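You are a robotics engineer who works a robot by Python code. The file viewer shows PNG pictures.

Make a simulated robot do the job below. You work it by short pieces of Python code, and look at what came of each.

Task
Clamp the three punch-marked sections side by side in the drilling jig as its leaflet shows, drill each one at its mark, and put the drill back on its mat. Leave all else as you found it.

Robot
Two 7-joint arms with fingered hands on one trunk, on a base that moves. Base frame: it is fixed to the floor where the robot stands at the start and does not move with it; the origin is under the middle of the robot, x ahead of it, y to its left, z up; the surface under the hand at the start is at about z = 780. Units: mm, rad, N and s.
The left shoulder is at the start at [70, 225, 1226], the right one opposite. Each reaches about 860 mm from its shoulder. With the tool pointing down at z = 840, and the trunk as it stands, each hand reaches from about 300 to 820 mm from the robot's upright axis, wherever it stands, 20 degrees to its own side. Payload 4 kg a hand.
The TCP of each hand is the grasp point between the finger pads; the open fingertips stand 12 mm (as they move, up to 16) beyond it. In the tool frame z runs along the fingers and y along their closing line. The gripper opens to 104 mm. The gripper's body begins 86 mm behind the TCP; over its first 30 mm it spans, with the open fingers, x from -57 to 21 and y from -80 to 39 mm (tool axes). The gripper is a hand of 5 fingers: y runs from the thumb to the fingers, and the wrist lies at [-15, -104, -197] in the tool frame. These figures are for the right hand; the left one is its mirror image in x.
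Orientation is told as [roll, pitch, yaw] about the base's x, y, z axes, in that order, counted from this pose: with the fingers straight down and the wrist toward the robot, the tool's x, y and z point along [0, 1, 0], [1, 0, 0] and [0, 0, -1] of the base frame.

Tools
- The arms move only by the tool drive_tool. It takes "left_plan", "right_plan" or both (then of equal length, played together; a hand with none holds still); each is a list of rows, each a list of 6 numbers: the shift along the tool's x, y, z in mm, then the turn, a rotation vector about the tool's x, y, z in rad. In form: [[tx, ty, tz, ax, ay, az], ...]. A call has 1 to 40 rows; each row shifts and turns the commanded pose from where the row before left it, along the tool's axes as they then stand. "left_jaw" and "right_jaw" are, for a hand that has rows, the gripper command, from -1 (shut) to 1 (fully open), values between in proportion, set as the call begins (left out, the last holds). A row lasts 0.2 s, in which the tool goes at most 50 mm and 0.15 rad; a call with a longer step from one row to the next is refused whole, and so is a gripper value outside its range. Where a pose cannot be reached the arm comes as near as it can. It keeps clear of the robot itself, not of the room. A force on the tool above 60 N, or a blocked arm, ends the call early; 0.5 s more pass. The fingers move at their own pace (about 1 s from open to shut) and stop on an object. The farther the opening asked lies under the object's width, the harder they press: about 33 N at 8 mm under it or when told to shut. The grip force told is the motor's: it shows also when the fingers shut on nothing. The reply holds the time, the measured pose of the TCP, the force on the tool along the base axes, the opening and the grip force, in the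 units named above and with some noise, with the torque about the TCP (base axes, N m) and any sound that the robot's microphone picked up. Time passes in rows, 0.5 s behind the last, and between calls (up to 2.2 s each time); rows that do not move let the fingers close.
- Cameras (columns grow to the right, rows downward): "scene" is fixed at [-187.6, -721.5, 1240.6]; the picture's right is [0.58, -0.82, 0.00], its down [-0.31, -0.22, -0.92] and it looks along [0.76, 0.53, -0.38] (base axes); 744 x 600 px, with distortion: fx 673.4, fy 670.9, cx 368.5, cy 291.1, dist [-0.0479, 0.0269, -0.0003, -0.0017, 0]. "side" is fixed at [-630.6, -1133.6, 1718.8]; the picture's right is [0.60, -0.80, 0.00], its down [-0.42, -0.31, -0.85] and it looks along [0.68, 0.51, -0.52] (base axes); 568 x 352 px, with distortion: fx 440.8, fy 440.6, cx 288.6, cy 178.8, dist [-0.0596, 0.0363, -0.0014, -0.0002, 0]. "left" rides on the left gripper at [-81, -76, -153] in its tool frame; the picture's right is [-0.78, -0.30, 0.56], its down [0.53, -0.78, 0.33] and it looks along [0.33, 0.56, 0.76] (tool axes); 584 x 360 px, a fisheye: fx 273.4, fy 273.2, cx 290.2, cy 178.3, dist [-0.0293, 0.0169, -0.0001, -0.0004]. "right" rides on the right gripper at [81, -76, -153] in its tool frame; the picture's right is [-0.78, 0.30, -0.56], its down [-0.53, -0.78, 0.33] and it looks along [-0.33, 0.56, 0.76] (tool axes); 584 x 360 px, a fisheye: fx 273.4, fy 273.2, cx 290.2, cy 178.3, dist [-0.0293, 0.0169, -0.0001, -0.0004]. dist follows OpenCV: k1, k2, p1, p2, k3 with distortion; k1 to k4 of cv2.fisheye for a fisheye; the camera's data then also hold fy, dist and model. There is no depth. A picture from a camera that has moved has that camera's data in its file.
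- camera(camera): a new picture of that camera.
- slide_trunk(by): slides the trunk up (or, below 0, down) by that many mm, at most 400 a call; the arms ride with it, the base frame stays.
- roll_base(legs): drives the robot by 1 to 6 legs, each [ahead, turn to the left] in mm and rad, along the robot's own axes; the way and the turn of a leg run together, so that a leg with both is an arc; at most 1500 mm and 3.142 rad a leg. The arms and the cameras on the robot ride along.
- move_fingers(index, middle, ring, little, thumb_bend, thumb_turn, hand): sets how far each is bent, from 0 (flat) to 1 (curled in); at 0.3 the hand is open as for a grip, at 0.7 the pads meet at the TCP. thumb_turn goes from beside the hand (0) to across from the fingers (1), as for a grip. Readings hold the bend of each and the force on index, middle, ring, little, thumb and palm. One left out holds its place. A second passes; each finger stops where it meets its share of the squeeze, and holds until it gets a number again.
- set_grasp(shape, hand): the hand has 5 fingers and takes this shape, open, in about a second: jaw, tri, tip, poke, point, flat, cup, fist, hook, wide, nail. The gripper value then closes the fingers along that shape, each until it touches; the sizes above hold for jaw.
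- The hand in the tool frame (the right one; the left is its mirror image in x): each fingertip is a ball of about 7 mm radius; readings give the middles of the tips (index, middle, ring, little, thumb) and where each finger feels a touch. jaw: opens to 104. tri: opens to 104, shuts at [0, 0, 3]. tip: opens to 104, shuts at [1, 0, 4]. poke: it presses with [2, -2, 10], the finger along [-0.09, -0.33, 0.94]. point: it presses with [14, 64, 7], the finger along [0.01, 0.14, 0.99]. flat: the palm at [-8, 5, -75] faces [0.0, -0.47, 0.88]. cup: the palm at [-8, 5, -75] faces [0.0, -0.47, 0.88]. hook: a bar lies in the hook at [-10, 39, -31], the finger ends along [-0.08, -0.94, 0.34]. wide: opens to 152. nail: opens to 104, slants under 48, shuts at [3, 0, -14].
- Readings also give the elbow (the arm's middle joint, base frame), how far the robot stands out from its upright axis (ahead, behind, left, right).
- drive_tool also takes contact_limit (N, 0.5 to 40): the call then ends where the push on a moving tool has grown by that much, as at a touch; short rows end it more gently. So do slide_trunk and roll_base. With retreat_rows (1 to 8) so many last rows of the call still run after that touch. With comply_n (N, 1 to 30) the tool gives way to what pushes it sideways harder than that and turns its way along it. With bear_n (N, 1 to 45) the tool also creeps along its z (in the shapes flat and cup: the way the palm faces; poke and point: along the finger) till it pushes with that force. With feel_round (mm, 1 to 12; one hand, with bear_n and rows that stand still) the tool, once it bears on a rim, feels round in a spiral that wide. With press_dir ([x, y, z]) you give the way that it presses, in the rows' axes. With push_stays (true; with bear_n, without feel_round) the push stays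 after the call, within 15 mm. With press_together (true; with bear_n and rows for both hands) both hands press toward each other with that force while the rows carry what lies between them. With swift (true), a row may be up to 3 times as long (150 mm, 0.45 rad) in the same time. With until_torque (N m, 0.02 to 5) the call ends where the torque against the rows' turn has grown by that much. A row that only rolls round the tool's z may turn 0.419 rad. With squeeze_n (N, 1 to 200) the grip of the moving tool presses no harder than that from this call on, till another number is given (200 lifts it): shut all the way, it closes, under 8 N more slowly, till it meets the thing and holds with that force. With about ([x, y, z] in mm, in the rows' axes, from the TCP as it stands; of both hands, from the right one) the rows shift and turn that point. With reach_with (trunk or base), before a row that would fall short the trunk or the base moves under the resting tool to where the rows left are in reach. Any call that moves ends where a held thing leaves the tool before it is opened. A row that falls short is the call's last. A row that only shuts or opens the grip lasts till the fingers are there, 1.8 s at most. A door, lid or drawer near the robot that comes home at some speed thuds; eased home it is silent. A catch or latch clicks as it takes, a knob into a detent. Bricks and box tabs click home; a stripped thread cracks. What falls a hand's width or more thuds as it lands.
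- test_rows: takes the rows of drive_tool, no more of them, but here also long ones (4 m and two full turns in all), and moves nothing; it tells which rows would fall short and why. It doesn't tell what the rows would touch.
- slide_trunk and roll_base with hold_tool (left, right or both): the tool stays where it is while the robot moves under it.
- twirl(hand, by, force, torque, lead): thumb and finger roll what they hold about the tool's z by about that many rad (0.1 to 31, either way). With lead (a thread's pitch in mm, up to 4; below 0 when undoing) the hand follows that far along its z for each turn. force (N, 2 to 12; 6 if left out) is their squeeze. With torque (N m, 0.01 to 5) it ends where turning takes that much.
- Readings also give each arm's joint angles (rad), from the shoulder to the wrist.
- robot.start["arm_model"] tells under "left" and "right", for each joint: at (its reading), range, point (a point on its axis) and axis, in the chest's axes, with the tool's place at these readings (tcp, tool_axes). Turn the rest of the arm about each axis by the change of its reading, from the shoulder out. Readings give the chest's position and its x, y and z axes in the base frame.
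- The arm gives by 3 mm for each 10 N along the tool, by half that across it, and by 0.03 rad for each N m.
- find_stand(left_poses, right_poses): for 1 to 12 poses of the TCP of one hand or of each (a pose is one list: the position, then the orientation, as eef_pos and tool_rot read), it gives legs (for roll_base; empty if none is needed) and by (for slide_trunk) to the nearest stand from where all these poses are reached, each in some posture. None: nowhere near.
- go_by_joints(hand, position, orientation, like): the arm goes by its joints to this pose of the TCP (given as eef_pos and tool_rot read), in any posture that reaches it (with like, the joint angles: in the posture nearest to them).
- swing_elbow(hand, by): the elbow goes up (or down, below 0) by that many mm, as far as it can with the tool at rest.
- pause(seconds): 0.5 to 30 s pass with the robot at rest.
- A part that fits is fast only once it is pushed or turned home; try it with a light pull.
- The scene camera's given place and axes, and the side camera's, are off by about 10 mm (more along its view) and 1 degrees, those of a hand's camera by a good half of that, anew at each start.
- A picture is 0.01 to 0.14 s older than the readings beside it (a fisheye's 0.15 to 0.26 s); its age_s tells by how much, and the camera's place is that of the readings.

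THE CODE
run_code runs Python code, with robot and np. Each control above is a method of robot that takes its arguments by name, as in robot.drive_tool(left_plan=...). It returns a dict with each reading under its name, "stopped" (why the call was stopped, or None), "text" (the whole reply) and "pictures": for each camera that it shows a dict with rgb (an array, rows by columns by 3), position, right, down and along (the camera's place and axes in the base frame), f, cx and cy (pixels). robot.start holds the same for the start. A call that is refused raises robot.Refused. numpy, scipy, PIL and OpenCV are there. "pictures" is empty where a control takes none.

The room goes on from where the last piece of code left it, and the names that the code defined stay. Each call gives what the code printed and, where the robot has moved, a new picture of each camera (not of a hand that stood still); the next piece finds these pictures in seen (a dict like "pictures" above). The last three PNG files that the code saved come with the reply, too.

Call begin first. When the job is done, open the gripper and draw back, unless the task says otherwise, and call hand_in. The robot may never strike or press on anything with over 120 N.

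Request:
begin()

```text
The code runs in /workdir/runs/start0.
time: 0.0
left_eef_pos: [381.8, 223.1, 903.4]
left_tool_rot: [0.001, 0.0, 0.001]
left_force: [0.1, 0.3, 0.1]
left_torque: [-0.02, 0.01, -0.02]
left_finger_gap: 103.7
left_gripper_force: 0.0
left_shape: jaw
left_bend: [0.3, 0.3, 0.3, 0.3, 0.3, 0.97]
left_finger forces: [0.0, 0.0, 0.1, 0.0, 0.0, 0.0]
left_fingertips: [[-5.7, 57.1, 3.7], [10.7, 59.2, 3.0], [27.6, 60.3, 0.0], [43.3, 56.8, -19.1], [0.0, -58.6, 2.0]]
left_joint angles: [-0.089, 0.579, -0.218, 2.496, 0.253, -1.62, 0.579]
left_elbow: [65.2, 400.6, 949.2]
right_eef_pos: [520.0, -121.0, 1007.4]
right_tool_rot: [0.0, 0.0, 0.002]
right_force: [0.8, -0.4, -0.4]
right_torque: [0.01, -0.03, 0.03]
right_finger_gap: 103.7
right_gripper_force: 0.0
right_shape: jaw
right_bend: [0.3, 0.3, 0.3, 0.3, 0.3, 0.97]
right_finger forces: [0.0, 0.0, 0.1, 0.1, 0.1, 0.0]
right_fingertips: [[6.3, 58.4, 3.1], [-10.9, 58.7, 4.1], [-28.3, 59.1, 0.2], [-42.7, 57.4, -19.0], [-0.5, -58.6, 2.3]]
right_joint angles: [1.365, 0.731, -1.403, 2.084, 0.826, -1.51, 1.321]
right_elbow: [323.6, -431.3, 1178.6]
trunk travel left (down, up): [-721.0, 219.0]
robot x, y, heading: [2.5, -3.8, -0.0]
stands out: [596.0, 270.0, 474.0, 499.0]
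chest position: [-0.4, -0.6, 1227.2]
chest axes: [[1.0, 0.0, -0.0001], [0.0, 1.0, 0.0], [0.0001, 0.0, 1.0]]
at 0 s; pictures: scene, right, left, side
```

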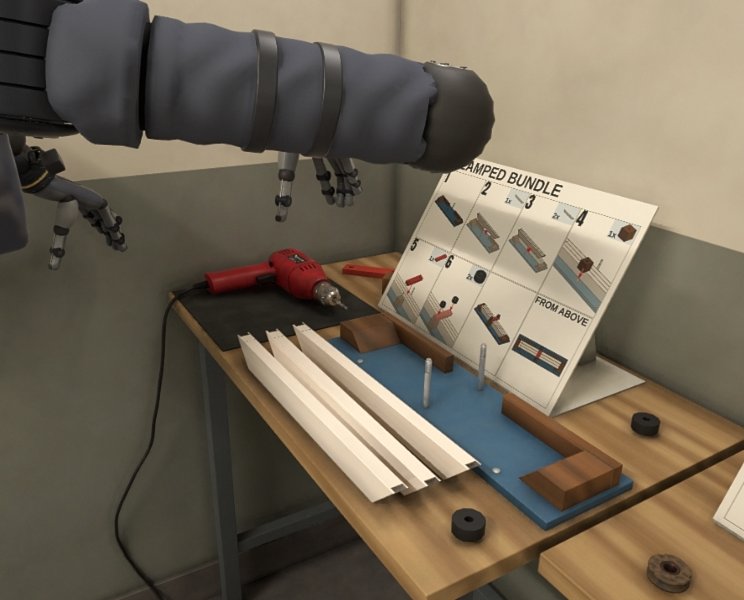

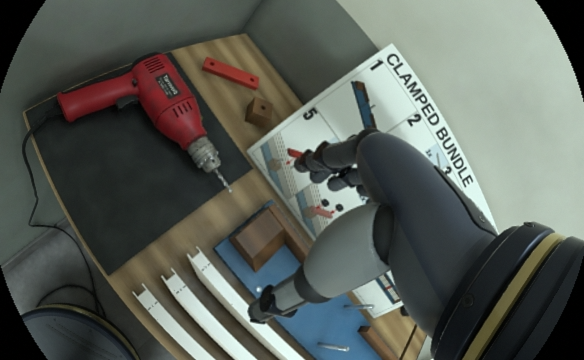

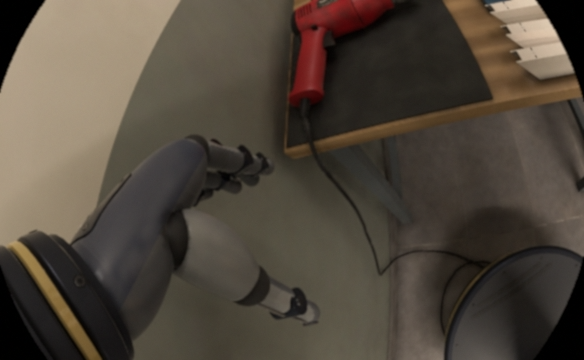

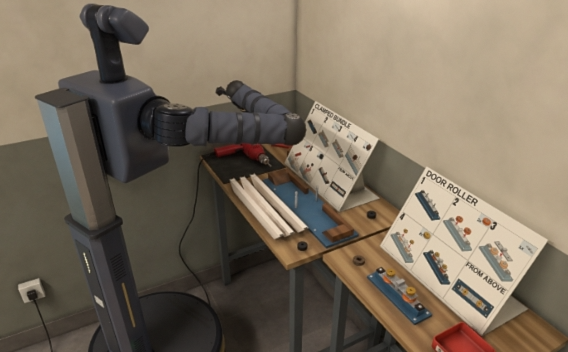

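```python
import numpy as np, cv2, json
from PIL import Image
print(robot.start.keys())
P=robot.start['pictures']
for k,v in P.items():
    print(k,{a:(b if a!='rgb' else b.shape) for a,b in v.items()})
print(robot.start['arm_model'])
def crop(p,x0,y0,x1,y1,s,name):
    im=Image.fromarray(p['rgb'] if isinstance(p,dict) else p).crop((x0,y0,x1,y1))
    im=im.resize((int((x1-x0)*s),int((y1-y0)*s)),Image.BICUBIC); im.save(name)
crop(P['scene'],370,140,670,430,4,'a.png')
crop(P['scene'],160,230,700,600,2.5,'b.png')
crop(P['right'],0,0,584,360,2.5,'c.png')
```

```text
dict_keys(['stopped', 'text', 'time', 'left_eef_pos', 'left_tool_rot', 'left_force', 'left_torque', 'left_finger_gap', 'left_gripper_force', 'left_shape', 'left_bend', 'left_finger forces', 'left_fingertips', 'left_joint angles', 'left_elbow', 'right_eef_pos', 'right_tool_rot', 'right_force', 'right_torque', 'right_finger_gap', 'right_gripper_force', 'right_shape', 'right_bend', 'right_finger forces', 'right_fingertips', 'right_joint angles', 'right_elbow', 'trunk travel left (down, up)', 'robot x, y, heading', 'stands out', 'chest position', 'chest axes', 'pictures', 'arm_model'])
scene {'position': array([-187.6, -721.5, 1240.6]), 'right': array([ 0.5755, -0.8178,  0.    ]), 'down': array([-0.3135, -0.2206, -0.9236]), 'along': array([ 0.7553,  0.5315, -0.3834]), 'f': 673.4, 'cx': 368.5, 'cy': 291.1, 'fy': 670.9, 'dist': array([-0.0479,  0.0269, -0.0003, -0.0017,  0.    ]), 'model': 'radial', 'age_s': 0.079, 'rgb': (600, 744, 3)}
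right {'position': array([ 443.7,  -40.4, 1160. ]), 'right': array([ 0.2963, -0.7754,  0.5575]), 'down': array([-0.7768, -0.5353, -0.3317]), 'along': array([ 0.5557, -0.3348, -0.761 ]), 'f': 273.4, 'cx': 290.2, 'cy': 178.3, 'fy': 273.2, 'dist': array([-0.0293,  0.0169, -0.0001, -0.0004]), 'model': 'fisheye', 'age_s': 0.173, 'rgb': (360, 584, 3)}
left {'position': array([ 305.4,  142.1, 1055.8]), 'right': array([-0.296 , -0.777 , -0.5557]), 'down': array([-0.7781,  0.5335, -0.3315]), 'along': array([ 0.5541,  0.3343, -0.7624]), 'f': 273.4, 'cx': 290.2, 'cy': 178.3, 'fy': 273.2, 'dist': array([-0.0293,  0.0169, -0.0001, -0.0004]), 'model': 'fisheye', 'age_s': 0.181, 'rgb': (360, 584, 3)}
side {'position': array([ -630.6, -1133.6,  1718.8]), 'right': array([ 0.5971, -0.8021,  0.    ]), 'down': array([-0.4176, -0.3109, -0.8538]), 'along': array([ 0.6848,  0.5098, -0.5207]), 'f': 440.8, 'cx': 288.6, 'cy': 178.8, 'fy': 440.6, 'dist': array([-0.0596,  0.0363, -0.0014, -0.0002,  0.    ]), 'model': 'radial', 'age_s': 0.05, 'rgb': (352, 568, 3)}
{'left': {'at': [-0.08901, 0.57893, -0.21869, 2.49582, 0.25395, -1.62036, 0.57893], 'range': [[-1.15192, 2.96706], [-0.40143, 2.56563], [-2.56563, 2.56563], [0.03491, 2.51327], [-2.86234, 2.86234], [-2.00713, 2.00713], [-3.00197, 3.00197]], 'point': [[69.8, 155.0, 0.1], [69.8, 225.0, 0.1], [62.5, 279.1, -82.5], [64.5, 401.9, -279.1], [142.3, 351.4, -238.6], [276.8, 236.2, -124.3], [309.9, 236.3, -168.2]], 'axis': [[0.0, -1.0, 0.0], [0.996, 0.0, -0.0888], [0.0743, -0.5471, 0.8337], [-0.2635, -0.8171, -0.5127], [-0.6382, 0.5463, -0.5425], [-0.4368, -0.8372, -0.3292], [-0.6016, -0.0002, 0.7988]], 'slides': [False, False, False, False, False, False, False], 'tcp': [381.2, 221.3, -321.6], 'tool_axes': [[-0.0004, 1.0, 0.0], [1.0, 0.0004, -0.0003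], [-0.0003, 0.0, -1.0]]}, 'right': {'at': [1.36502, 0.73164, -1.40342, 2.0841, 0.82519, -1.51023, 1.32104], 'range': [[-1.15192, 2.96706], [-0.40143, 2.56563], [-2.56563, 2.56563], [0.03491, 2.51327], [-2.86234, 2.86234], [-2.00713, 2.00713], [-3.00197, 3.00197]], 'point': [[69.8, -155.0, 0.1], [69.8, -225.0, 0.1], [141.9, -291.2, -15.0], [323.8, -430.8, -49.5], [366.3, -339.3, -42.0], [415.6, -135.4, -21.0], [448.7, -135.5, -65.0]], 'axis': [[0.0, -1.0, 0.0], [-0.2042, 0.0, -0.9789], [0.7284, -0.6681, -0.152], [0.0924, -0.124, 0.988], [0.2337, 0.9672, 0.0995], [0.7738, -0.2469, 0.5833], [0.6018, -0.0007, -0.7987]], 'slides': [False, False, False, False, False, False, False], 'tcp': [520.0, -120.6, -218.3], 'tool_axes': [[0.0003, 1.0, -0.0006], [1.0, -0.0003, -0.0001], [-0.0001, -0.0006, -1.0]]}}
at 0 s; pictures: a.png, b.png, c.png
```

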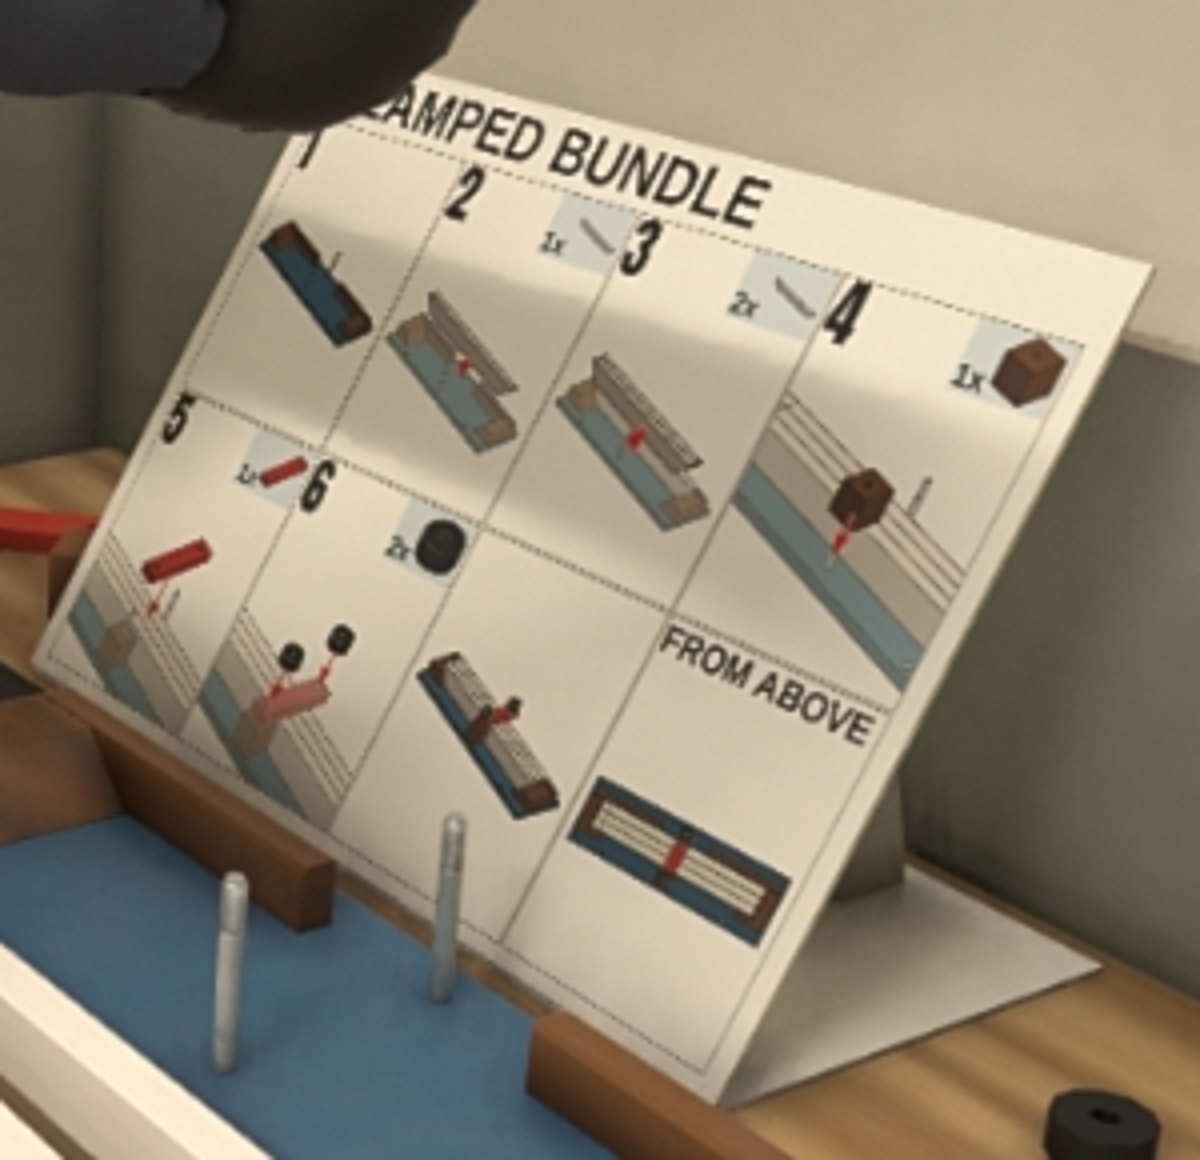

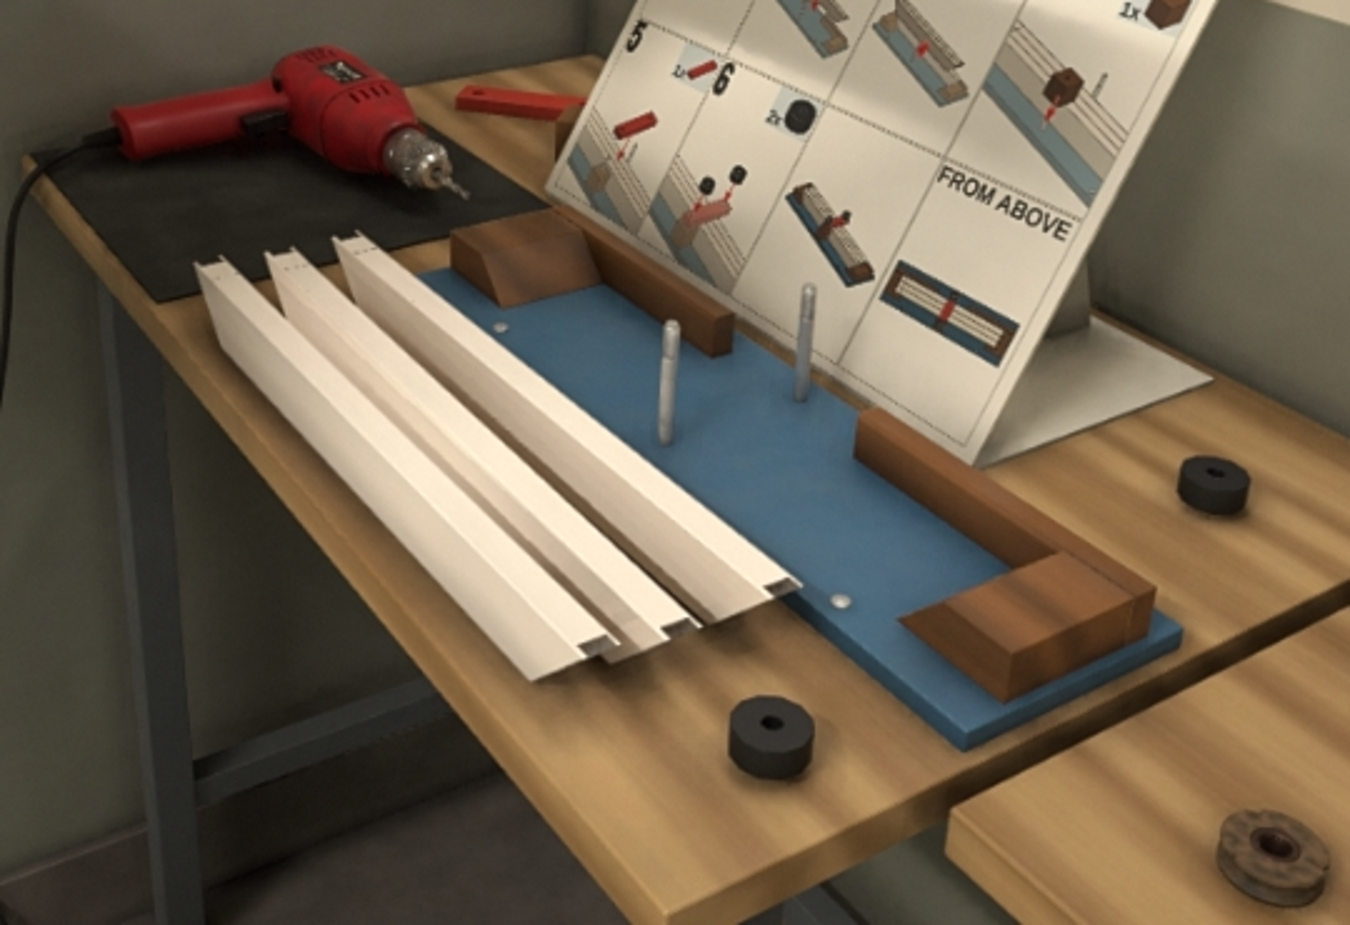

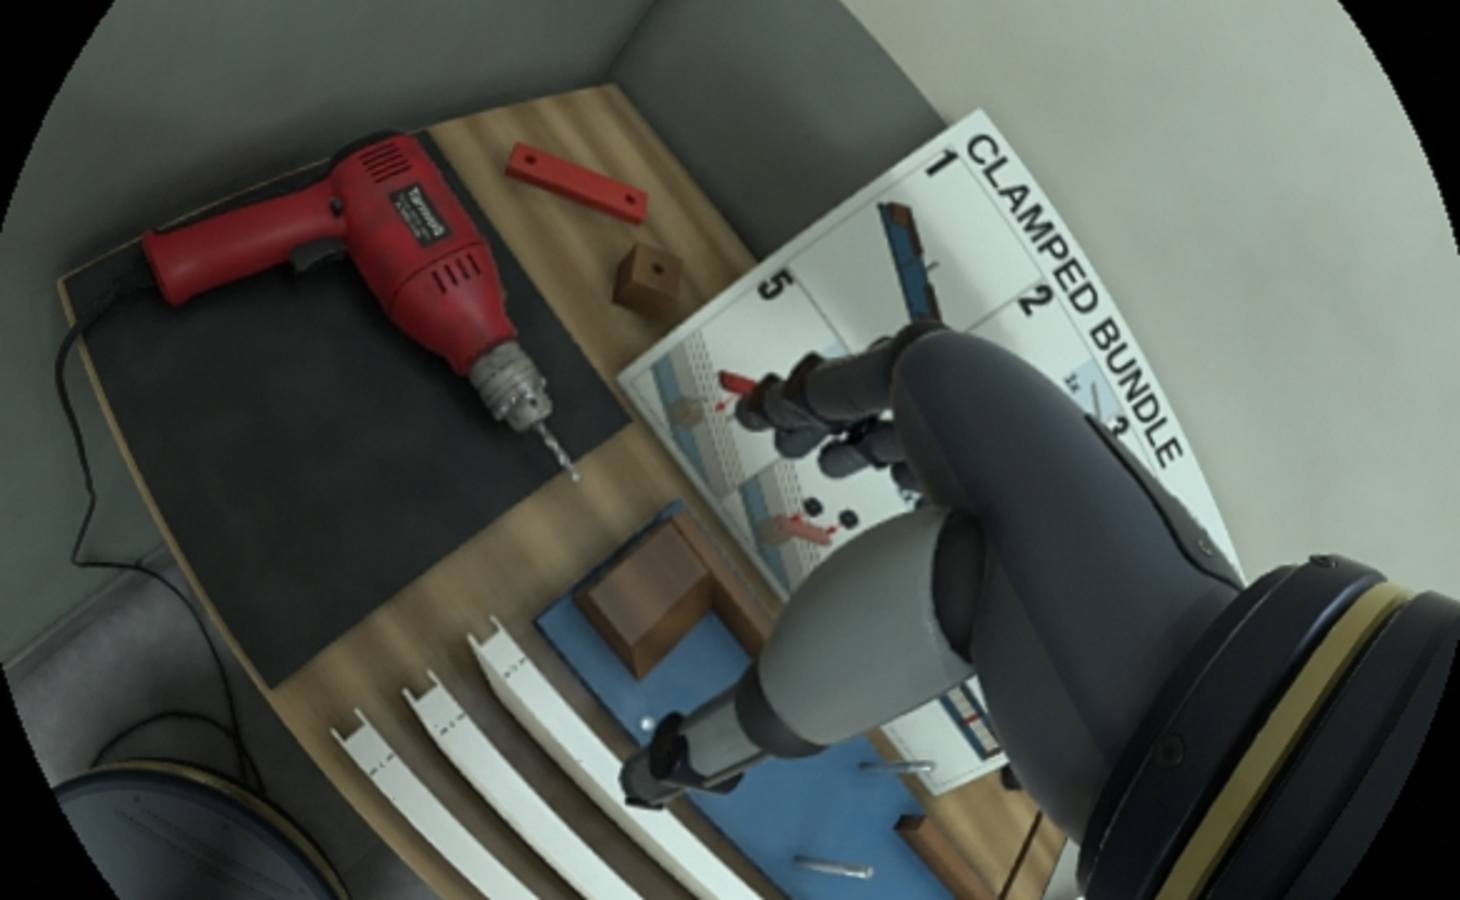

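```python
from scipy.spatial.transform import Rotation as Rot
from scipy.optimize import least_squares
np.set_printoptions(precision=3,suppress=True,linewidth=150)
R0=np.array([[0,1,0],[1,0,0],[0,0,-1.]]).T
def rpy2R(rpy): return Rot.from_euler('xyz',rpy).as_matrix()@R0
def R2rpy(R): return Rot.from_matrix(R@R0.T).as_euler('xyz')
def camR(p): 
    M=np.array([p['right'],p['down'],p['along']],float).T
    u,s,vt=np.linalg.svd(M); return u@vt
def Kof(p): return np.array([[p['f'],0,p['cx']],[0,p['fy'],p['cy']],[0,0,1.]])
def ray(p,uv):
    uv=np.array(uv,float).reshape(-1,2)
    if p['model']=='fisheye':
        x=(uv[:,0]-p['cx'])/p['f']; y=(uv[:,1]-p['cy'])/p['fy']; td=np.hypot(x,y); k=p['dist']; t=td.copy()
        for _ in range(20): t=td/(1+k[0]*t**2+k[1]*t**4+k[2]*t**6+k[3]*t**8)
        s=np.sin(t)/np.maximum(td,1e-9); d=np.c_[x*s,y*s,np.cos(t)]
    else:
        n=cv2.undistortPoints(uv.reshape(-1,1,2),Kof(p),np.array(p['dist'],float)).reshape(-1,2)
        d=np.c_[n,np.ones(len(n))]; d/=np.linalg.norm(d,axis=1)[:,None]
    return (camR(p)@d.T).T
def proj(p,X):
    X=np.array(X,float).reshape(-1,3); c=(X-p['position'])@camR(p); k=p['dist']
    if p['model']=='fisheye':
        r=np.hypot(c[:,0],c[:,1]); t=np.arctan2(r,c[:,2]); td=t*(1+k[0]*t**2+k[1]*t**4+k[2]*t**6+k[3]*t**8)
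        s=td/np.maximum(r,1e-9); return np.c_[p['cx']+p['f']*c[:,0]*s,p['cy']+p['fy']*c[:,1]*s]
    x=c[:,0]/c[:,2];y=c[:,1]/c[:,2];r2=x*x+y*y;f=1+k[0]*r2+k[1]*r2**2+k[4]*r2**3
    return np.c_[p['cx']+p['f']*(x*f+2*k[2]*x*y+k[3]*(r2+2*x*x)),p['cy']+p['fy']*(y*f+k[2]*(r2+2*y*y)+2*k[3]*x*y)]
def onz(p,uv,z):
    d=ray(p,uv); t=(z-p['position'][2])/d[:,2]; return p['position']+d*t[:,None]
def tri(obs):
    A=np.zeros((3,3));b=np.zeros(3);L=[]
    for p,uv in obs:
        d=ray(p,uv)[0];M=np.eye(3)-np.outer(d,d);A+=M;b+=M@p['position'];L.append((M,p['position']))
    X=np.linalg.solve(A,b); return X,[round(float(np.linalg.norm(M@(X-o))),1) for M,o in L]
S0=P['scene'];Rr0=P['right']
def c2(uv,x0,y0,s): return ((uv[0]+.5)/s-.5+x0,(uv[1]+.5)/s-.5+y0)
B=lambda u,v:c2((u,v),160,230,2.5); C=lambda u,v:c2((u,v),0,0,2.5)
for n,a,b in [('studF top',B(672,322),C(868,872)),('studF bot',B(665,443),C(797,861)),('studR top',B(808,286),C(932,766)),('studR bot',B(801,399),C(862,767)),('screw',B(500,327),C(647,722)),('bit',B(467,196),C(576,480)),('mat corner',B(158,300),C(273,688)),('leaf',B(546,188),C(617,376)),('stop',B(502,306),C(640,679))]:
    print(n,tri([(S0,a),(Rr0,b)]))
for n,a,z in [('nut1',B(771,722),800),('nut2',B(1214,471),800),('corner',B(665,921),780),('jigc',B(965,733),792),('jigc2',B(1182,630),792),('s1',B(532,680),780),('s1',B(222,345),780)]:
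    print(n,onz(S0,a,z))
for n,a,z in [('bar h1',C(530,160),792),('bar h2',C(630,198),792),('block',C(657,269),820),('corner',C(612,84),780),('corner',C(59,279),780)]:
    print(n,onz(Rr0,a,z))
```

```text
studF top (array([ 458.562, -363.082,  849.532]), [6.1, 6.1])
studF bot (array([ 456.88 , -363.534,  780.444]), [6.6, 6.6])
studR top (array([ 539.976, -398.076,  848.044]), [8.2, 8.2])
studR bot (array([ 539.804, -399.245,  779.619]), [7.8, 7.8])
screw (array([ 511.486, -220.304,  777.668]), [5.8, 5.8])
bit (array([ 621.948, -113.243,  793.128]), [5.4, 5.4])
mat corner (array([430.894, -17.389, 765.532]), [1.7, 1.7])
leaf (array([ 721.173, -110.023,  764.369]), [7.5, 7.5])
stop (array([ 534.455, -205.551,  777.35 ]), [6.2, 6.2])
nut1 [[ 275.408 -510.709  800.   ]]
nut2 [[ 547.575 -604.032  800.   ]]
corner [[ 187.575 -517.38   780.   ]]
jigc [[ 320.429 -570.767  792.   ]]
jigc2 [[ 430.234 -622.342  792.   ]]
s1 [[ 262.94  -409.575  780.   ]]
s1 [[ 393.371 -107.19   780.   ]]
bar h1 [[829.309  34.322 792.   ]]
bar h2 [[860.204 -47.053 792.   ]]
block [[784.692 -91.964 820.   ]]
corner [[993.069  34.779 780.   ]]
corner [[543.433 236.764 780.   ]]
at 0 s; pictures: none, as the robot has not moved
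```

```python
import time, pickle
ST={'r':robot.start}
LOG=[]
def upd(r):
    ST['r']=r; LOG.append({k:v for k,v in r.items() if k not in('pictures','arm_model')}); return r
def pose(h):
    r=ST['r']; return np.array(r[h+'_eef_pos'],float), rpy2R(r[h+'_tool_rot'])
def brief(h,r=None):
    r=r or ST['r']
    print(h,'t',r['time'],'pos',np.array(r[h+'_eef_pos']),'rot',np.array(r[h+'_tool_rot']),'F',r[h+'_force'],'T',r[h+'_torque'],'gap',r[h+'_finger_gap'],'gf',r[h+'_gripper_force'],'ff',r[h+'_finger forces'],'stopped:',r['stopped'])
def mkrows(p0,Ra,p1,Rb,step=40,astep=0.12,n=None):
    rv=Rot.from_matrix(Ra.T@Rb).as_rotvec(); d=np.array(p1,float)-p0
    if n is None: n=max(1,int(np.ceil(np.linalg.norm(d)/step)),int(np.ceil(np.linalg.norm(rv)/astep)))
    rows=[];R=Ra.copy()
    for i in range(n):
        rows.append([float(a) for a in list(R.T@d/n)+list(rv/n)]); R=R@Rot.from_rotvec(rv/n).as_matrix()
    return rows
def pathrows(h,wps,step=40,astep=0.12):
    p,R=pose(h);rows=[]
    for q,Q in wps:
        Q=R if Q is None else Q
        rows+=mkrows(p,R,q,Q,step,astep);p,R=np.array(q,float),Q
    return rows
def drive(h,rows,jaw=None,**kw):
    a={h+'_plan':rows}
    if jaw is not None:a[h+'_jaw']=jaw
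    return upd(robot.drive_tool(**a,**kw))
def go(h,wps,step=40,astep=0.12,jaw=None,v=True,**kw):
    rows=pathrows(h,wps,step,astep)
    while rows:
        r=drive(h,rows[:40],jaw,**kw); rows=rows[40:]
        if r['stopped']: break
    if v: brief(h)
    return r
def test(h,wps):
    r=robot.test_rows(**{h+'_plan':pathrows(h,wps,200,0.6)}); print(r['text']); return r
def snap(c):
    r=robot.camera(camera=c); p=r['pictures'][c]
    if 'left_eef_pos' in r: upd(r)
    if c in('left','right'): p['pose']=pose(c)
    return p
p=snap('right'); print(robot.camera(camera='right')['text'])
SD=P['side'];L0=P['left']
print('room corner dado',tri([(S0,(397,160)),(SD,(297,90))]))
crop(SD,0,0,568,352,2.6,'a.png'); crop(L0,0,0,584,360,2.5,'b.png')
```

```text
taken
room corner dado (array([1176.459,  155.33 ,  912.295]), [1.0, 1.0])
at 0 s; pictures: a.png, b.png
```

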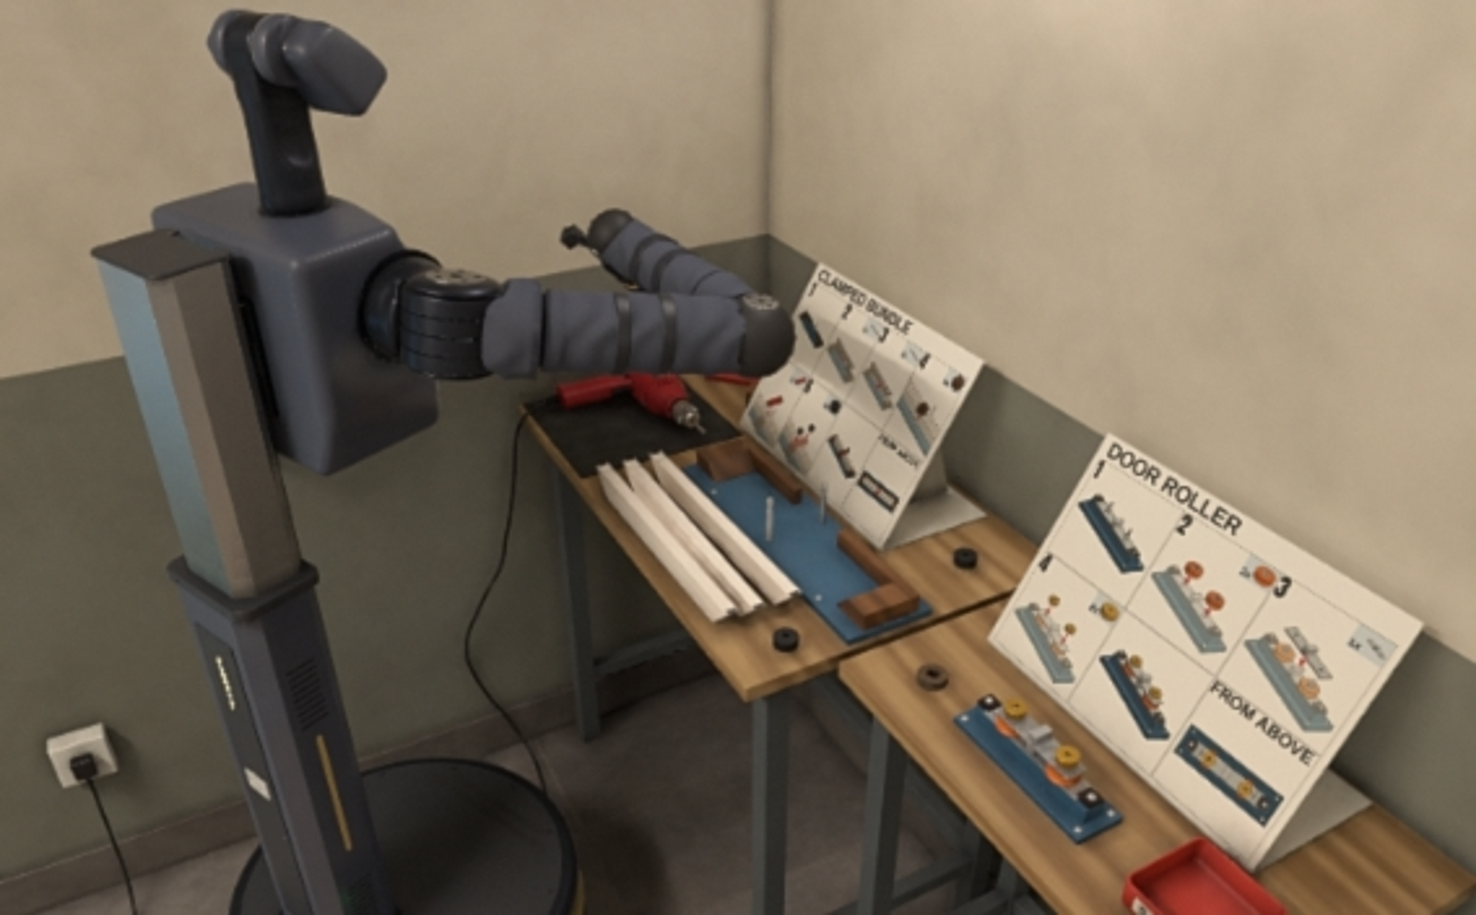

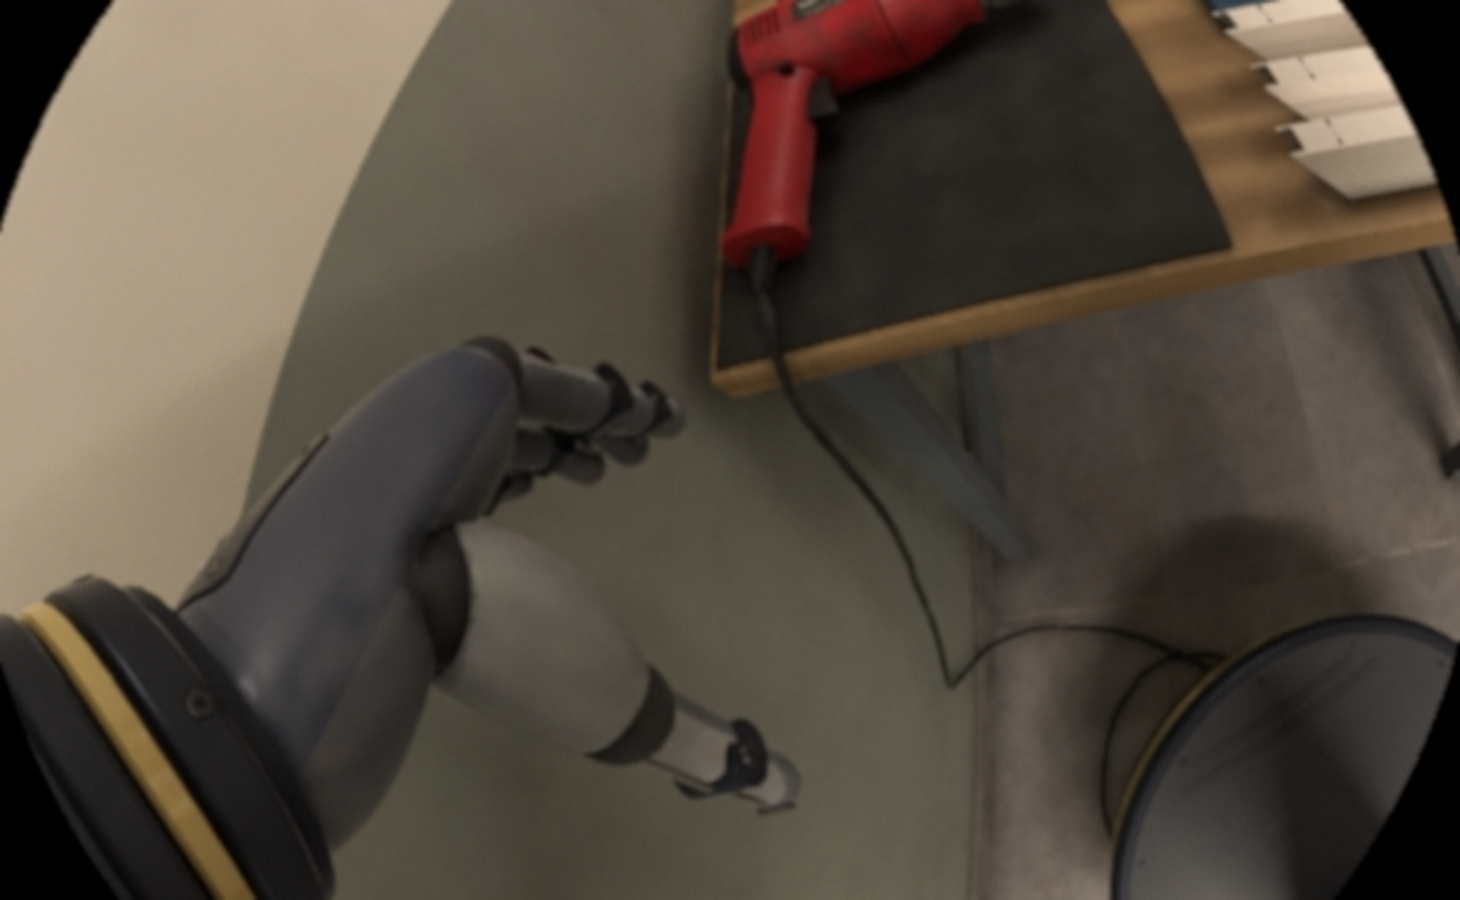

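```python
w=onz(L0,[C(995,850),C(995,600),C(990,560)],0);print(w)
w2=onz(SD,[c2((0,890),0,0,2.6),c2((215,845),0,0,2.6),c2((560,737),0,0,2.6),c2((680,692),0,0,2.6)],0);print(w2)
e=onz(L0,[C(712,378),C(1230,250),C(1450,217)],770);print(e)
e2=onz(S0,[B(665,921),B(25,158)],770);print(e2, np.degrees(np.arctan2(*(e2[1]-e2[0])[:2])))
for th in(24,):
    n=np.array([np.cos(np.radians(th)),-np.sin(np.radians(th)),0]);t=np.array([-n[1],n[0],0])
    print(w@t,w2@t,e@n,e2@n,e@t,e2@t)
```

```text
[[177.539 429.519   0.   ]
 [539.39  272.834   0.   ]
 [600.624 251.212   0.   ]]
[[-375.602  757.346    0.   ]
 [ -78.192  538.35     0.   ]
 [ 521.173  220.047    0.   ]
 [ 776.691  107.441    0.   ]]
[[ 559.794  260.345  770.   ]
 [ 442.347   -7.17   770.   ]
 [ 384.122 -124.478  770.   ]]
[[ 195.721 -512.948  770.   ]
 [ 524.796  221.154  770.   ]] 24.14523272014601
[464.597 468.636 473.79 ] [539.099 460.004 413.003 414.061] [405.506 407.02  401.542] [387.435 389.474] [465.525 173.368  42.52 ] [-388.995  415.488]
at 0 s; pictures: none, as the robot has not moved
```

```python
TH=np.radians(-24.0)
def Rz(a): return Rot.from_euler('z',a).as_matrix()
def Rx(a): return Rot.from_euler('x',a).as_matrix()
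def Ry(a): return Rot.from_euler('y',a).as_matrix()
RT=Rz(TH)
def W(n,t,z): return RT@np.array([n,t,z],float)
def T(X): return np.array(X,float)@RT
def ori(yaw=0,pitch=0,roll=0): return RT@Rz(np.radians(yaw))@Ry(np.radians(pitch))@Rx(np.radians(roll))@R0
D=lambda u,v:c2((u,v),0,0,2.6)
for n,o in [('TL',[(Rr0,C(980,108)),(SD,D(819,262))]),('TR',[(S0,(659,205)),(SD,D(986,361))]),('BR',[(S0,B(973,465)),(SD,D(884,548)),(Rr0,C(935,794))]),('BL',[(S0,B(546,188)),(Rr0,C(617,376))])]:
    X,e=tri(o);print(n,T(X),e)
CT={}
for h in('left','right'):
    p,R=np.array(robot.start[h+'_eef_pos']),rpy2R(robot.start[h+'_tool_rot'])
    CT[h]=(R.T@(P[h]['position']-p),R.T@camR(P[h])); print(CT[h])
print(T(pose('right')[0]),T(pose('left')[0]))
test('right',[(W(600,60,900),ori(0))])
test('right',[(W(600,-100,900),ori(0))])
```

```text
TL [ 844.093  189.039 1037.866] [4.7, 4.7]
TR [ 866.569 -211.606 1017.683] [3.0, 3.0]
BR [ 696.094 -232.613  775.312] [9.3, 1.2, 8.5]
BL [703.575 192.816 764.369] [7.5, 7.5]
(array([ -80.771,  -76.481, -152.481]), array([[-0.777,  0.534,  0.333],
       [-0.297, -0.778,  0.554],
       [ 0.555,  0.332,  0.763]]))
(array([  80.752,  -76.139, -152.6  ]), array([[-0.776, -0.534, -0.336],
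       [ 0.295, -0.778,  0.555],
       [-0.558,  0.332,  0.761]]))
[ 524.259  100.964 1007.4  ] [258.049 359.104 903.4  ]
every row is in reach
right fingertips at the last pose, as now bent (base frame): [[628.0, -207.0, 897.0], [622.0, -223.0, 896.0], [615.0, -239.0, 900.0], [607.0, -251.0, 919.0], [519.0, -165.0, 898.0]]
every row is in reach
right fingertips at the last pose, as now bent (base frame): [[562.0, -353.0, 897.0], [556.0, -369.0, 896.0], [549.0, -385.0, 900.0], [541.0, -398.0, 919.0], [453.0, -311.0, 898.0]]
at 0 s; pictures: scene, side
```

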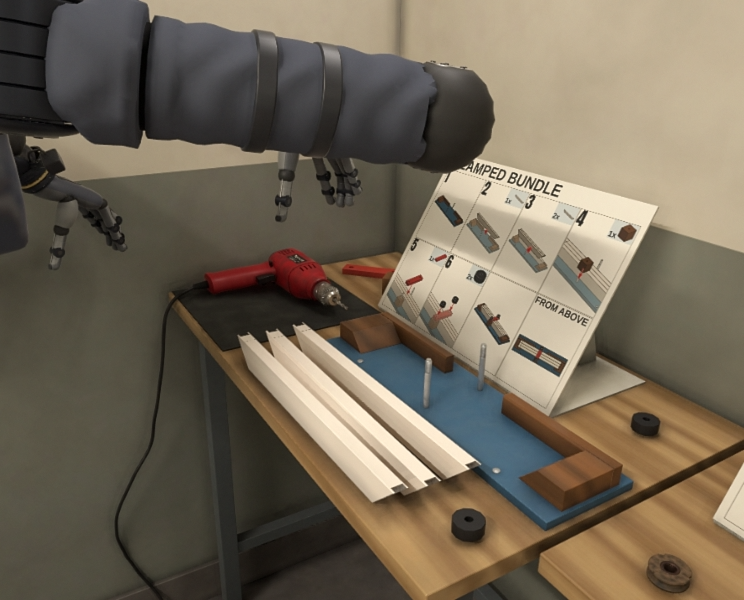

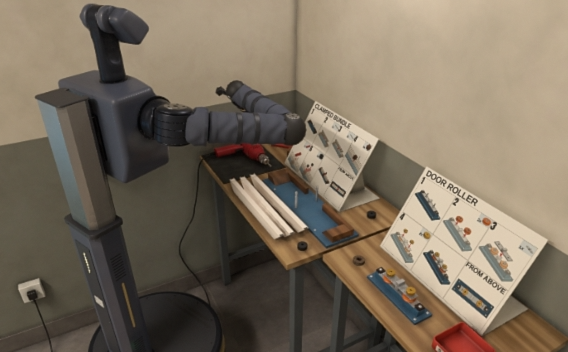

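```python
for h in('left','right'):
    sg=1 if h=='right' else -1
    CT[h]=(np.array([81.*sg,-76,-153]),CT[h][1])
def pixdir(h,pix):
    p=dict(P[h]);M=CT[h][1];p['right'],p['down'],p['along']=M[:,0],M[:,1],M[:,2]
    return ray(p,pix)[0]
def look(h,X,d,dist,pix,Rref):
    d=np.array(d,float);d/=np.linalg.norm(d);a=Rref@pixdir(h,pix)
    ax=np.cross(a,d);s=np.linalg.norm(ax)
    R=Rot.from_rotvec(ax/max(s,1e-9)*np.arctan2(s,a@d)).as_matrix()@Rref
    return np.array(X)-d*dist-R@CT[h][0],R
def handpts(h,p,R):
    sg=1 if h=='right' else -1
    pts=[[x*sg,y,z] for x in(-58,24) for y in(-68,74) for z in(-129,11)]+[[(81+a)*sg,-76+b,-153+c] for a in(-25,25) for b in(-25,25) for c in (-25,25)]+[[-15*sg+a,-104+b,-197+c] for a in(-45,45) for b in(-45,45) for c in(-45,45)]
    return T(p+np.array(pts)@R.T)
LN=np.array([-0.866,0,0.5]);LO=np.array([700,0,770.]);LU=np.array([0.5,0,0.866])
def clear(h,p,R):
    q=handpts(h,p,R); m=(q[:,1]>-260)&(q[:,1]<220)
    print('tcp',T(p),'rpy',np.degrees(Rot.from_matrix(RT.T@R@R0.T).as_euler('xyz')),'leaflet gap',((q-LO)@LN)[m].min() if m.any() else None,'zmin',q[:,2].min(),'tmax',q[:,1].max())
def ortho(p,O,U,V,w,hh,s,name=None):
    u,v=np.meshgrid((np.arange(int(w*s))+.5)/s,(np.arange(int(hh*s))+.5)/s)
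    X=O+u[...,None]*U+v[...,None]*V
    uv=proj(p,X.reshape(-1,3)).reshape(u.shape+(2,)).astype(np.float32)
    im=cv2.remap(p['rgb'],uv[...,0],uv[...,1],cv2.INTER_CUBIC)
    if name: Image.fromarray(im).save(name)
    return im
def leaf(p,t0,s0,w,hh,s,name=None): return ortho(p,W(*(LO+LU*s0+np.array([0,t0,0]))),W(0,-1,0),W(*(-LU)),w,hh,s,name)
def multi(c,k=4):
    ps=[snap(c) for _ in range(k)];p=dict(ps[0])
    p['rgb']=np.mean([q['rgb'].astype(float) for q in ps],0).round().astype(np.uint8)
    for key in('position','right','down','along'): p[key]=np.mean([q[key] for q in ps],0)
    return p
X=W(*(LO+LU*190+[0,0,0]))
pp,RR=look('right',X,W(0.8,0,-0.6),190,(150,100),ori(-30));clear('right',pp,RR);test('right',[(pp,RR)])
```

```text
tcp [ 718.261 -101.274  907.738] rpy [ 10.285 -14.458 -28.854] leaflet gap -7.151329634235395 zmin 870.2516349456976 tmax 34.710286787705705
every row is in reach
right fingertips at the last pose, as now bent (base frame): [[654.0, -426.0, 921.0], [642.0, -437.0, 917.0], [628.0, -448.0, 918.0], [610.0, -454.0, 933.0], [581.0, -339.0, 891.0]]
at 0 s; pictures: scene, side
```

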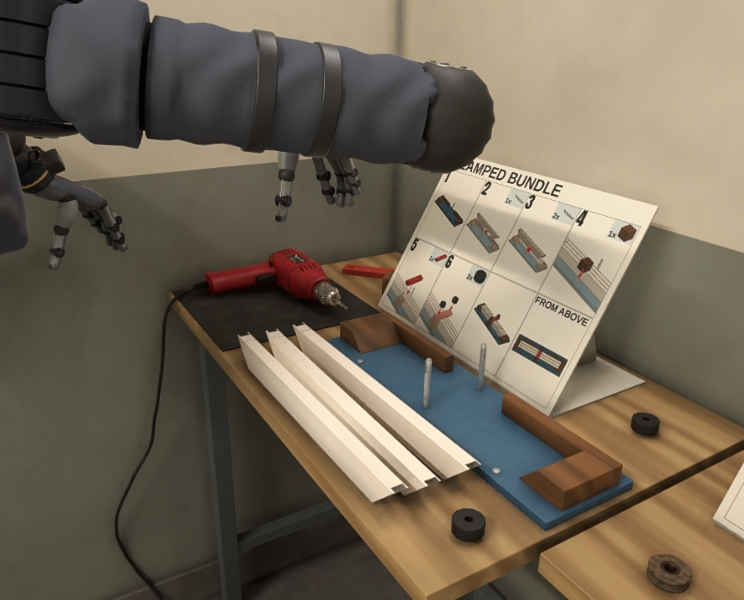

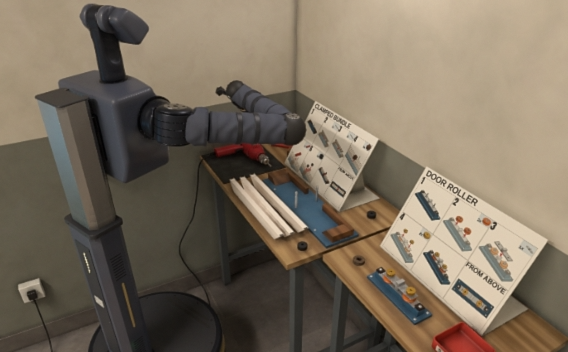

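```python
def handpts(h,p,R):
    sg=1 if h=='right' else -1
    sp={'fist':((-58,28),(-52,41),(-129,-12))}.get(ST['r'][h+'_shape'],((-58,24),(-68,74),(-129,11)))
    pts=[[x*sg,y,z] for x in sp[0] for y in sp[1] for z in sp[2]]+[[(81+a)*sg,-76+b,-153+c] for a in(-25,25) for b in(-25,25) for c in (-25,25)]+[[-15*sg+a,-104+b,-197+c] for a in(-45,45) for b in(-45,45) for c in(-45,45)]
    return T(p+np.array(pts)@R.T)
upd(robot.set_grasp(shape='fist',hand='right'))
X=W(*(LO+LU*200+[0,20,0]))
pp,RR=look('right',X,W(0.8,0,-0.6),200,(170,110),ori(-30));clear('right',pp,RR)
go('right',[(pp+W(-60,0,40),RR),(pp,RR)])
print(ST['r']['text']); print(pp,R2rpy(RR))
p1=multi('right');leaf(p1,200,310,420,310,3.4,'a.png')
```

```text
tcp [725.394 -70.092 920.591] rpy [ 12.952 -14.647 -25.453] leaflet gap 30.561918223491922 zmin 906.1796803330817 tmax 55.41494014503976
right t 4.1 pos [ 636.9 -358.4  919.6] rot [ 0.222 -0.254 -0.864] F [-0.2, -0.5, 0.3] T [0.0, 0.02, 0.01] gap 95.9 gf 0.1 ff [0.1, 0.1, 0.0, 0.0, 0.1, 0.0] stopped: None
time: 4.1
left_eef_pos: [382.0, 223.0, 903.3]
left_tool_rot: [0.001, 0.0, 0.001]
left_force: [-0.9, -0.1, -0.2]
left_torque: [-0.01, 0.0, 0.0]
left_finger_gap: 103.7
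left_gripper_force: 0.1
left_shape: jaw
left_bend: [0.3, 0.3, 0.3, 0.3, 0.3, 0.97]
left_finger forces: [0.1, 0.0, 0.1, 0.1, 0.0, 0.0]
left_fingertips: [[-5.7, 57.1, 3.7], [10.7, 59.2, 3.0], [27.6, 60.3, 0.0], [43.3, 56.8, -19.1], [0.0, -58.6, 2.0]]
left_joint angles: [-0.093, 0.579, -0.22, 2.492, 0.251, -1.614, 0.579]
left_elbow: [63.2, 401.6, 945.8]
right_eef_pos: [636.9, -358.4, 919.6]
right_tool_rot: [0.222, -0.254, -0.864]
right_force: [-0.2, -0.5, 0.3]
right_torque: [0.0, 0.02, 0.01]
right_finger_gap: 95.9
right_gripper_force: 0.1
right_shape: fist
right_bend: [1.0, 1.0, 1.0, 1.0, 0.85, 0.85]
right_finger forces: [0.1, 0.1, 0.0, 0.0, 0.1, 0.0]
right_fingertips: [[5.0, -6.0, -57.9], [-8.6, -6.6, -57.2], [-25.2, -9.9, -62.1], [-36.7, -10.0, -66.7], [18.9, 18.2, -19.2]]
right_joint angles: [1.103, 0.934, -1.396, 1.695, 0.328, -1.337, 1.878]
right_elbow: [260.1, -480.5, 1138.3]
right joints allow a turn about the tool's z of: [1.92, -1.222]
trunk travel left (down, up): [-721.0, 219.0]
robot x, y, heading: [2.5, -3.8, -0.0]
stands out: [667.0, 270.0, 474.0, 551.0]
chest position: [-0.5, -0.9, 1227.0]
chest axes: [[1.0, 0.0, -0.0001], [0.0, 1.0, 0.0001], [0.0001, -0.0001, 1.0]]
[ 634.171 -359.077  920.591] [ 0.226 -0.256 -0.863]
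at 4 s; pictures: scene, right, side, a.png
```

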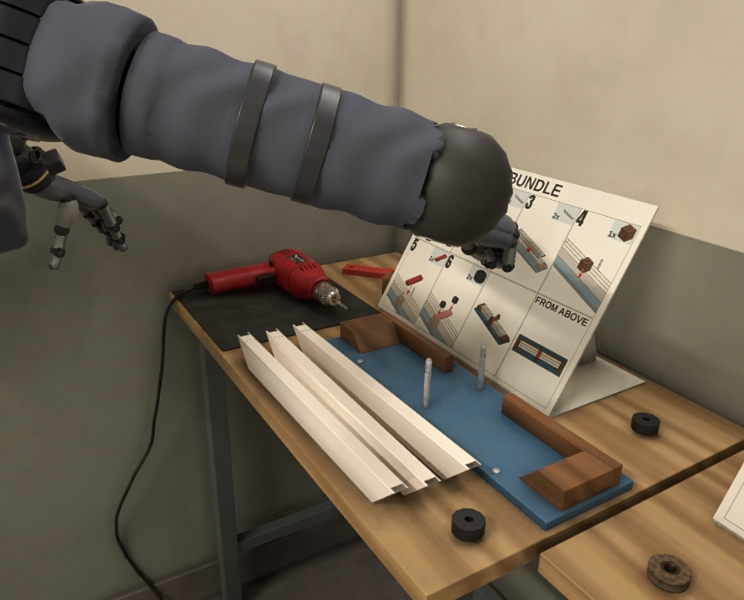

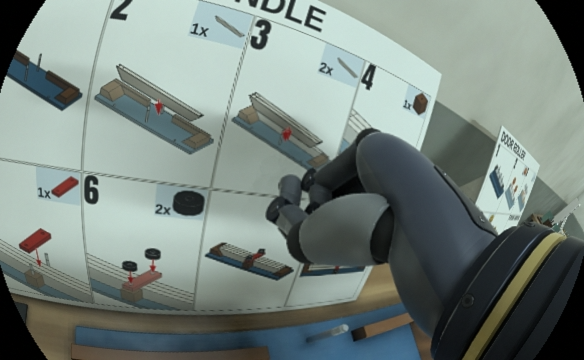

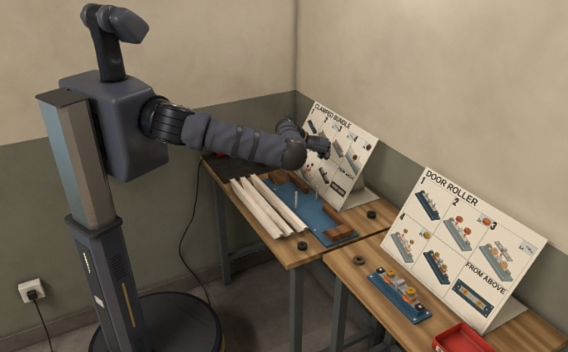

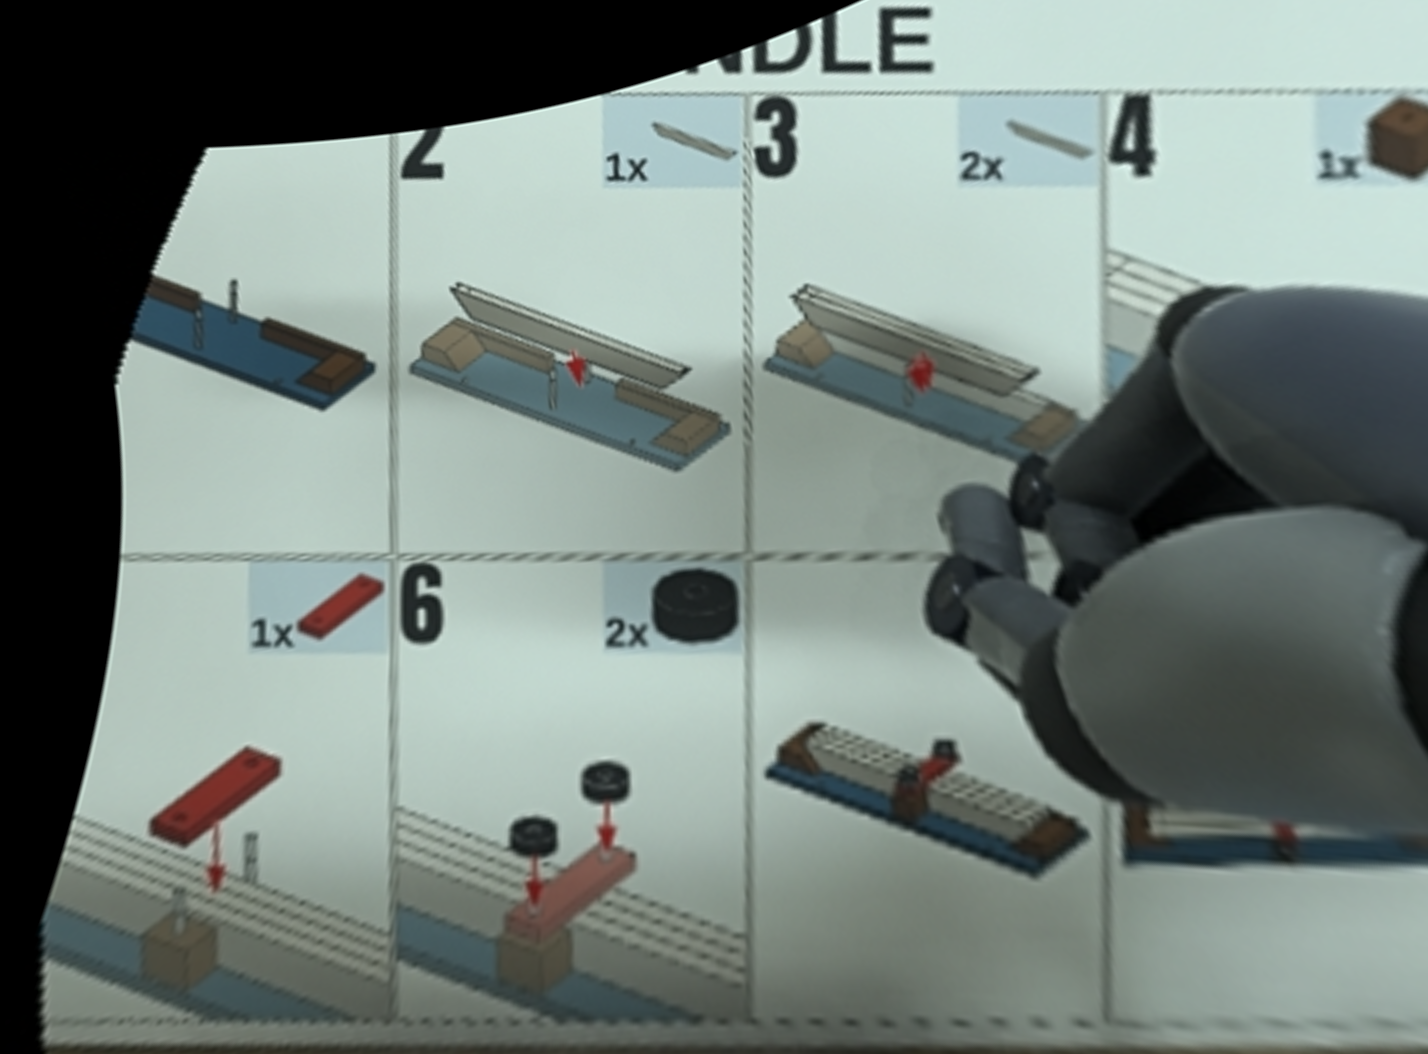

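```python
pp2=pp+W(0,-165,0);clear('right',pp2,RR)
go('right',[(pp2,RR)])
p2=multi('right');leaf(p2,40,290,270,290,4.4,'a.png')
X=W(*(LO+LU*90+[0,-100,0]))
pp3,RR3=look('right',X,W(0.62,0,-0.78),215,(170,130),ori(-30));clear('right',pp3,RR3)
```

```text
tcp [ 725.394 -235.092  920.591] rpy [ 12.952 -14.647 -25.453] leaflet gap 30.561918223491922 zmin 906.1796803330817 tmax -109.58505985496032
right t 5.6 pos [ 565.3 -510.4  921.5] rot [ 0.233 -0.256 -0.868] F [0.2, 1.0, 0.2] T [0.04, 0.01, -0.01] gap 95.9 gf 0.1 ff [0.0, 0.1, 0.0, 0.0, 0.1, 0.0] stopped: None
tcp [ 668.185 -186.747  858.21 ] rpy [  9.639  -4.433 -25.199] leaflet gap 41.00880918084083 zmin 856.3032396694258 tmax -63.97178683210605
at 6 s; pictures: scene, right, side, a.png
```

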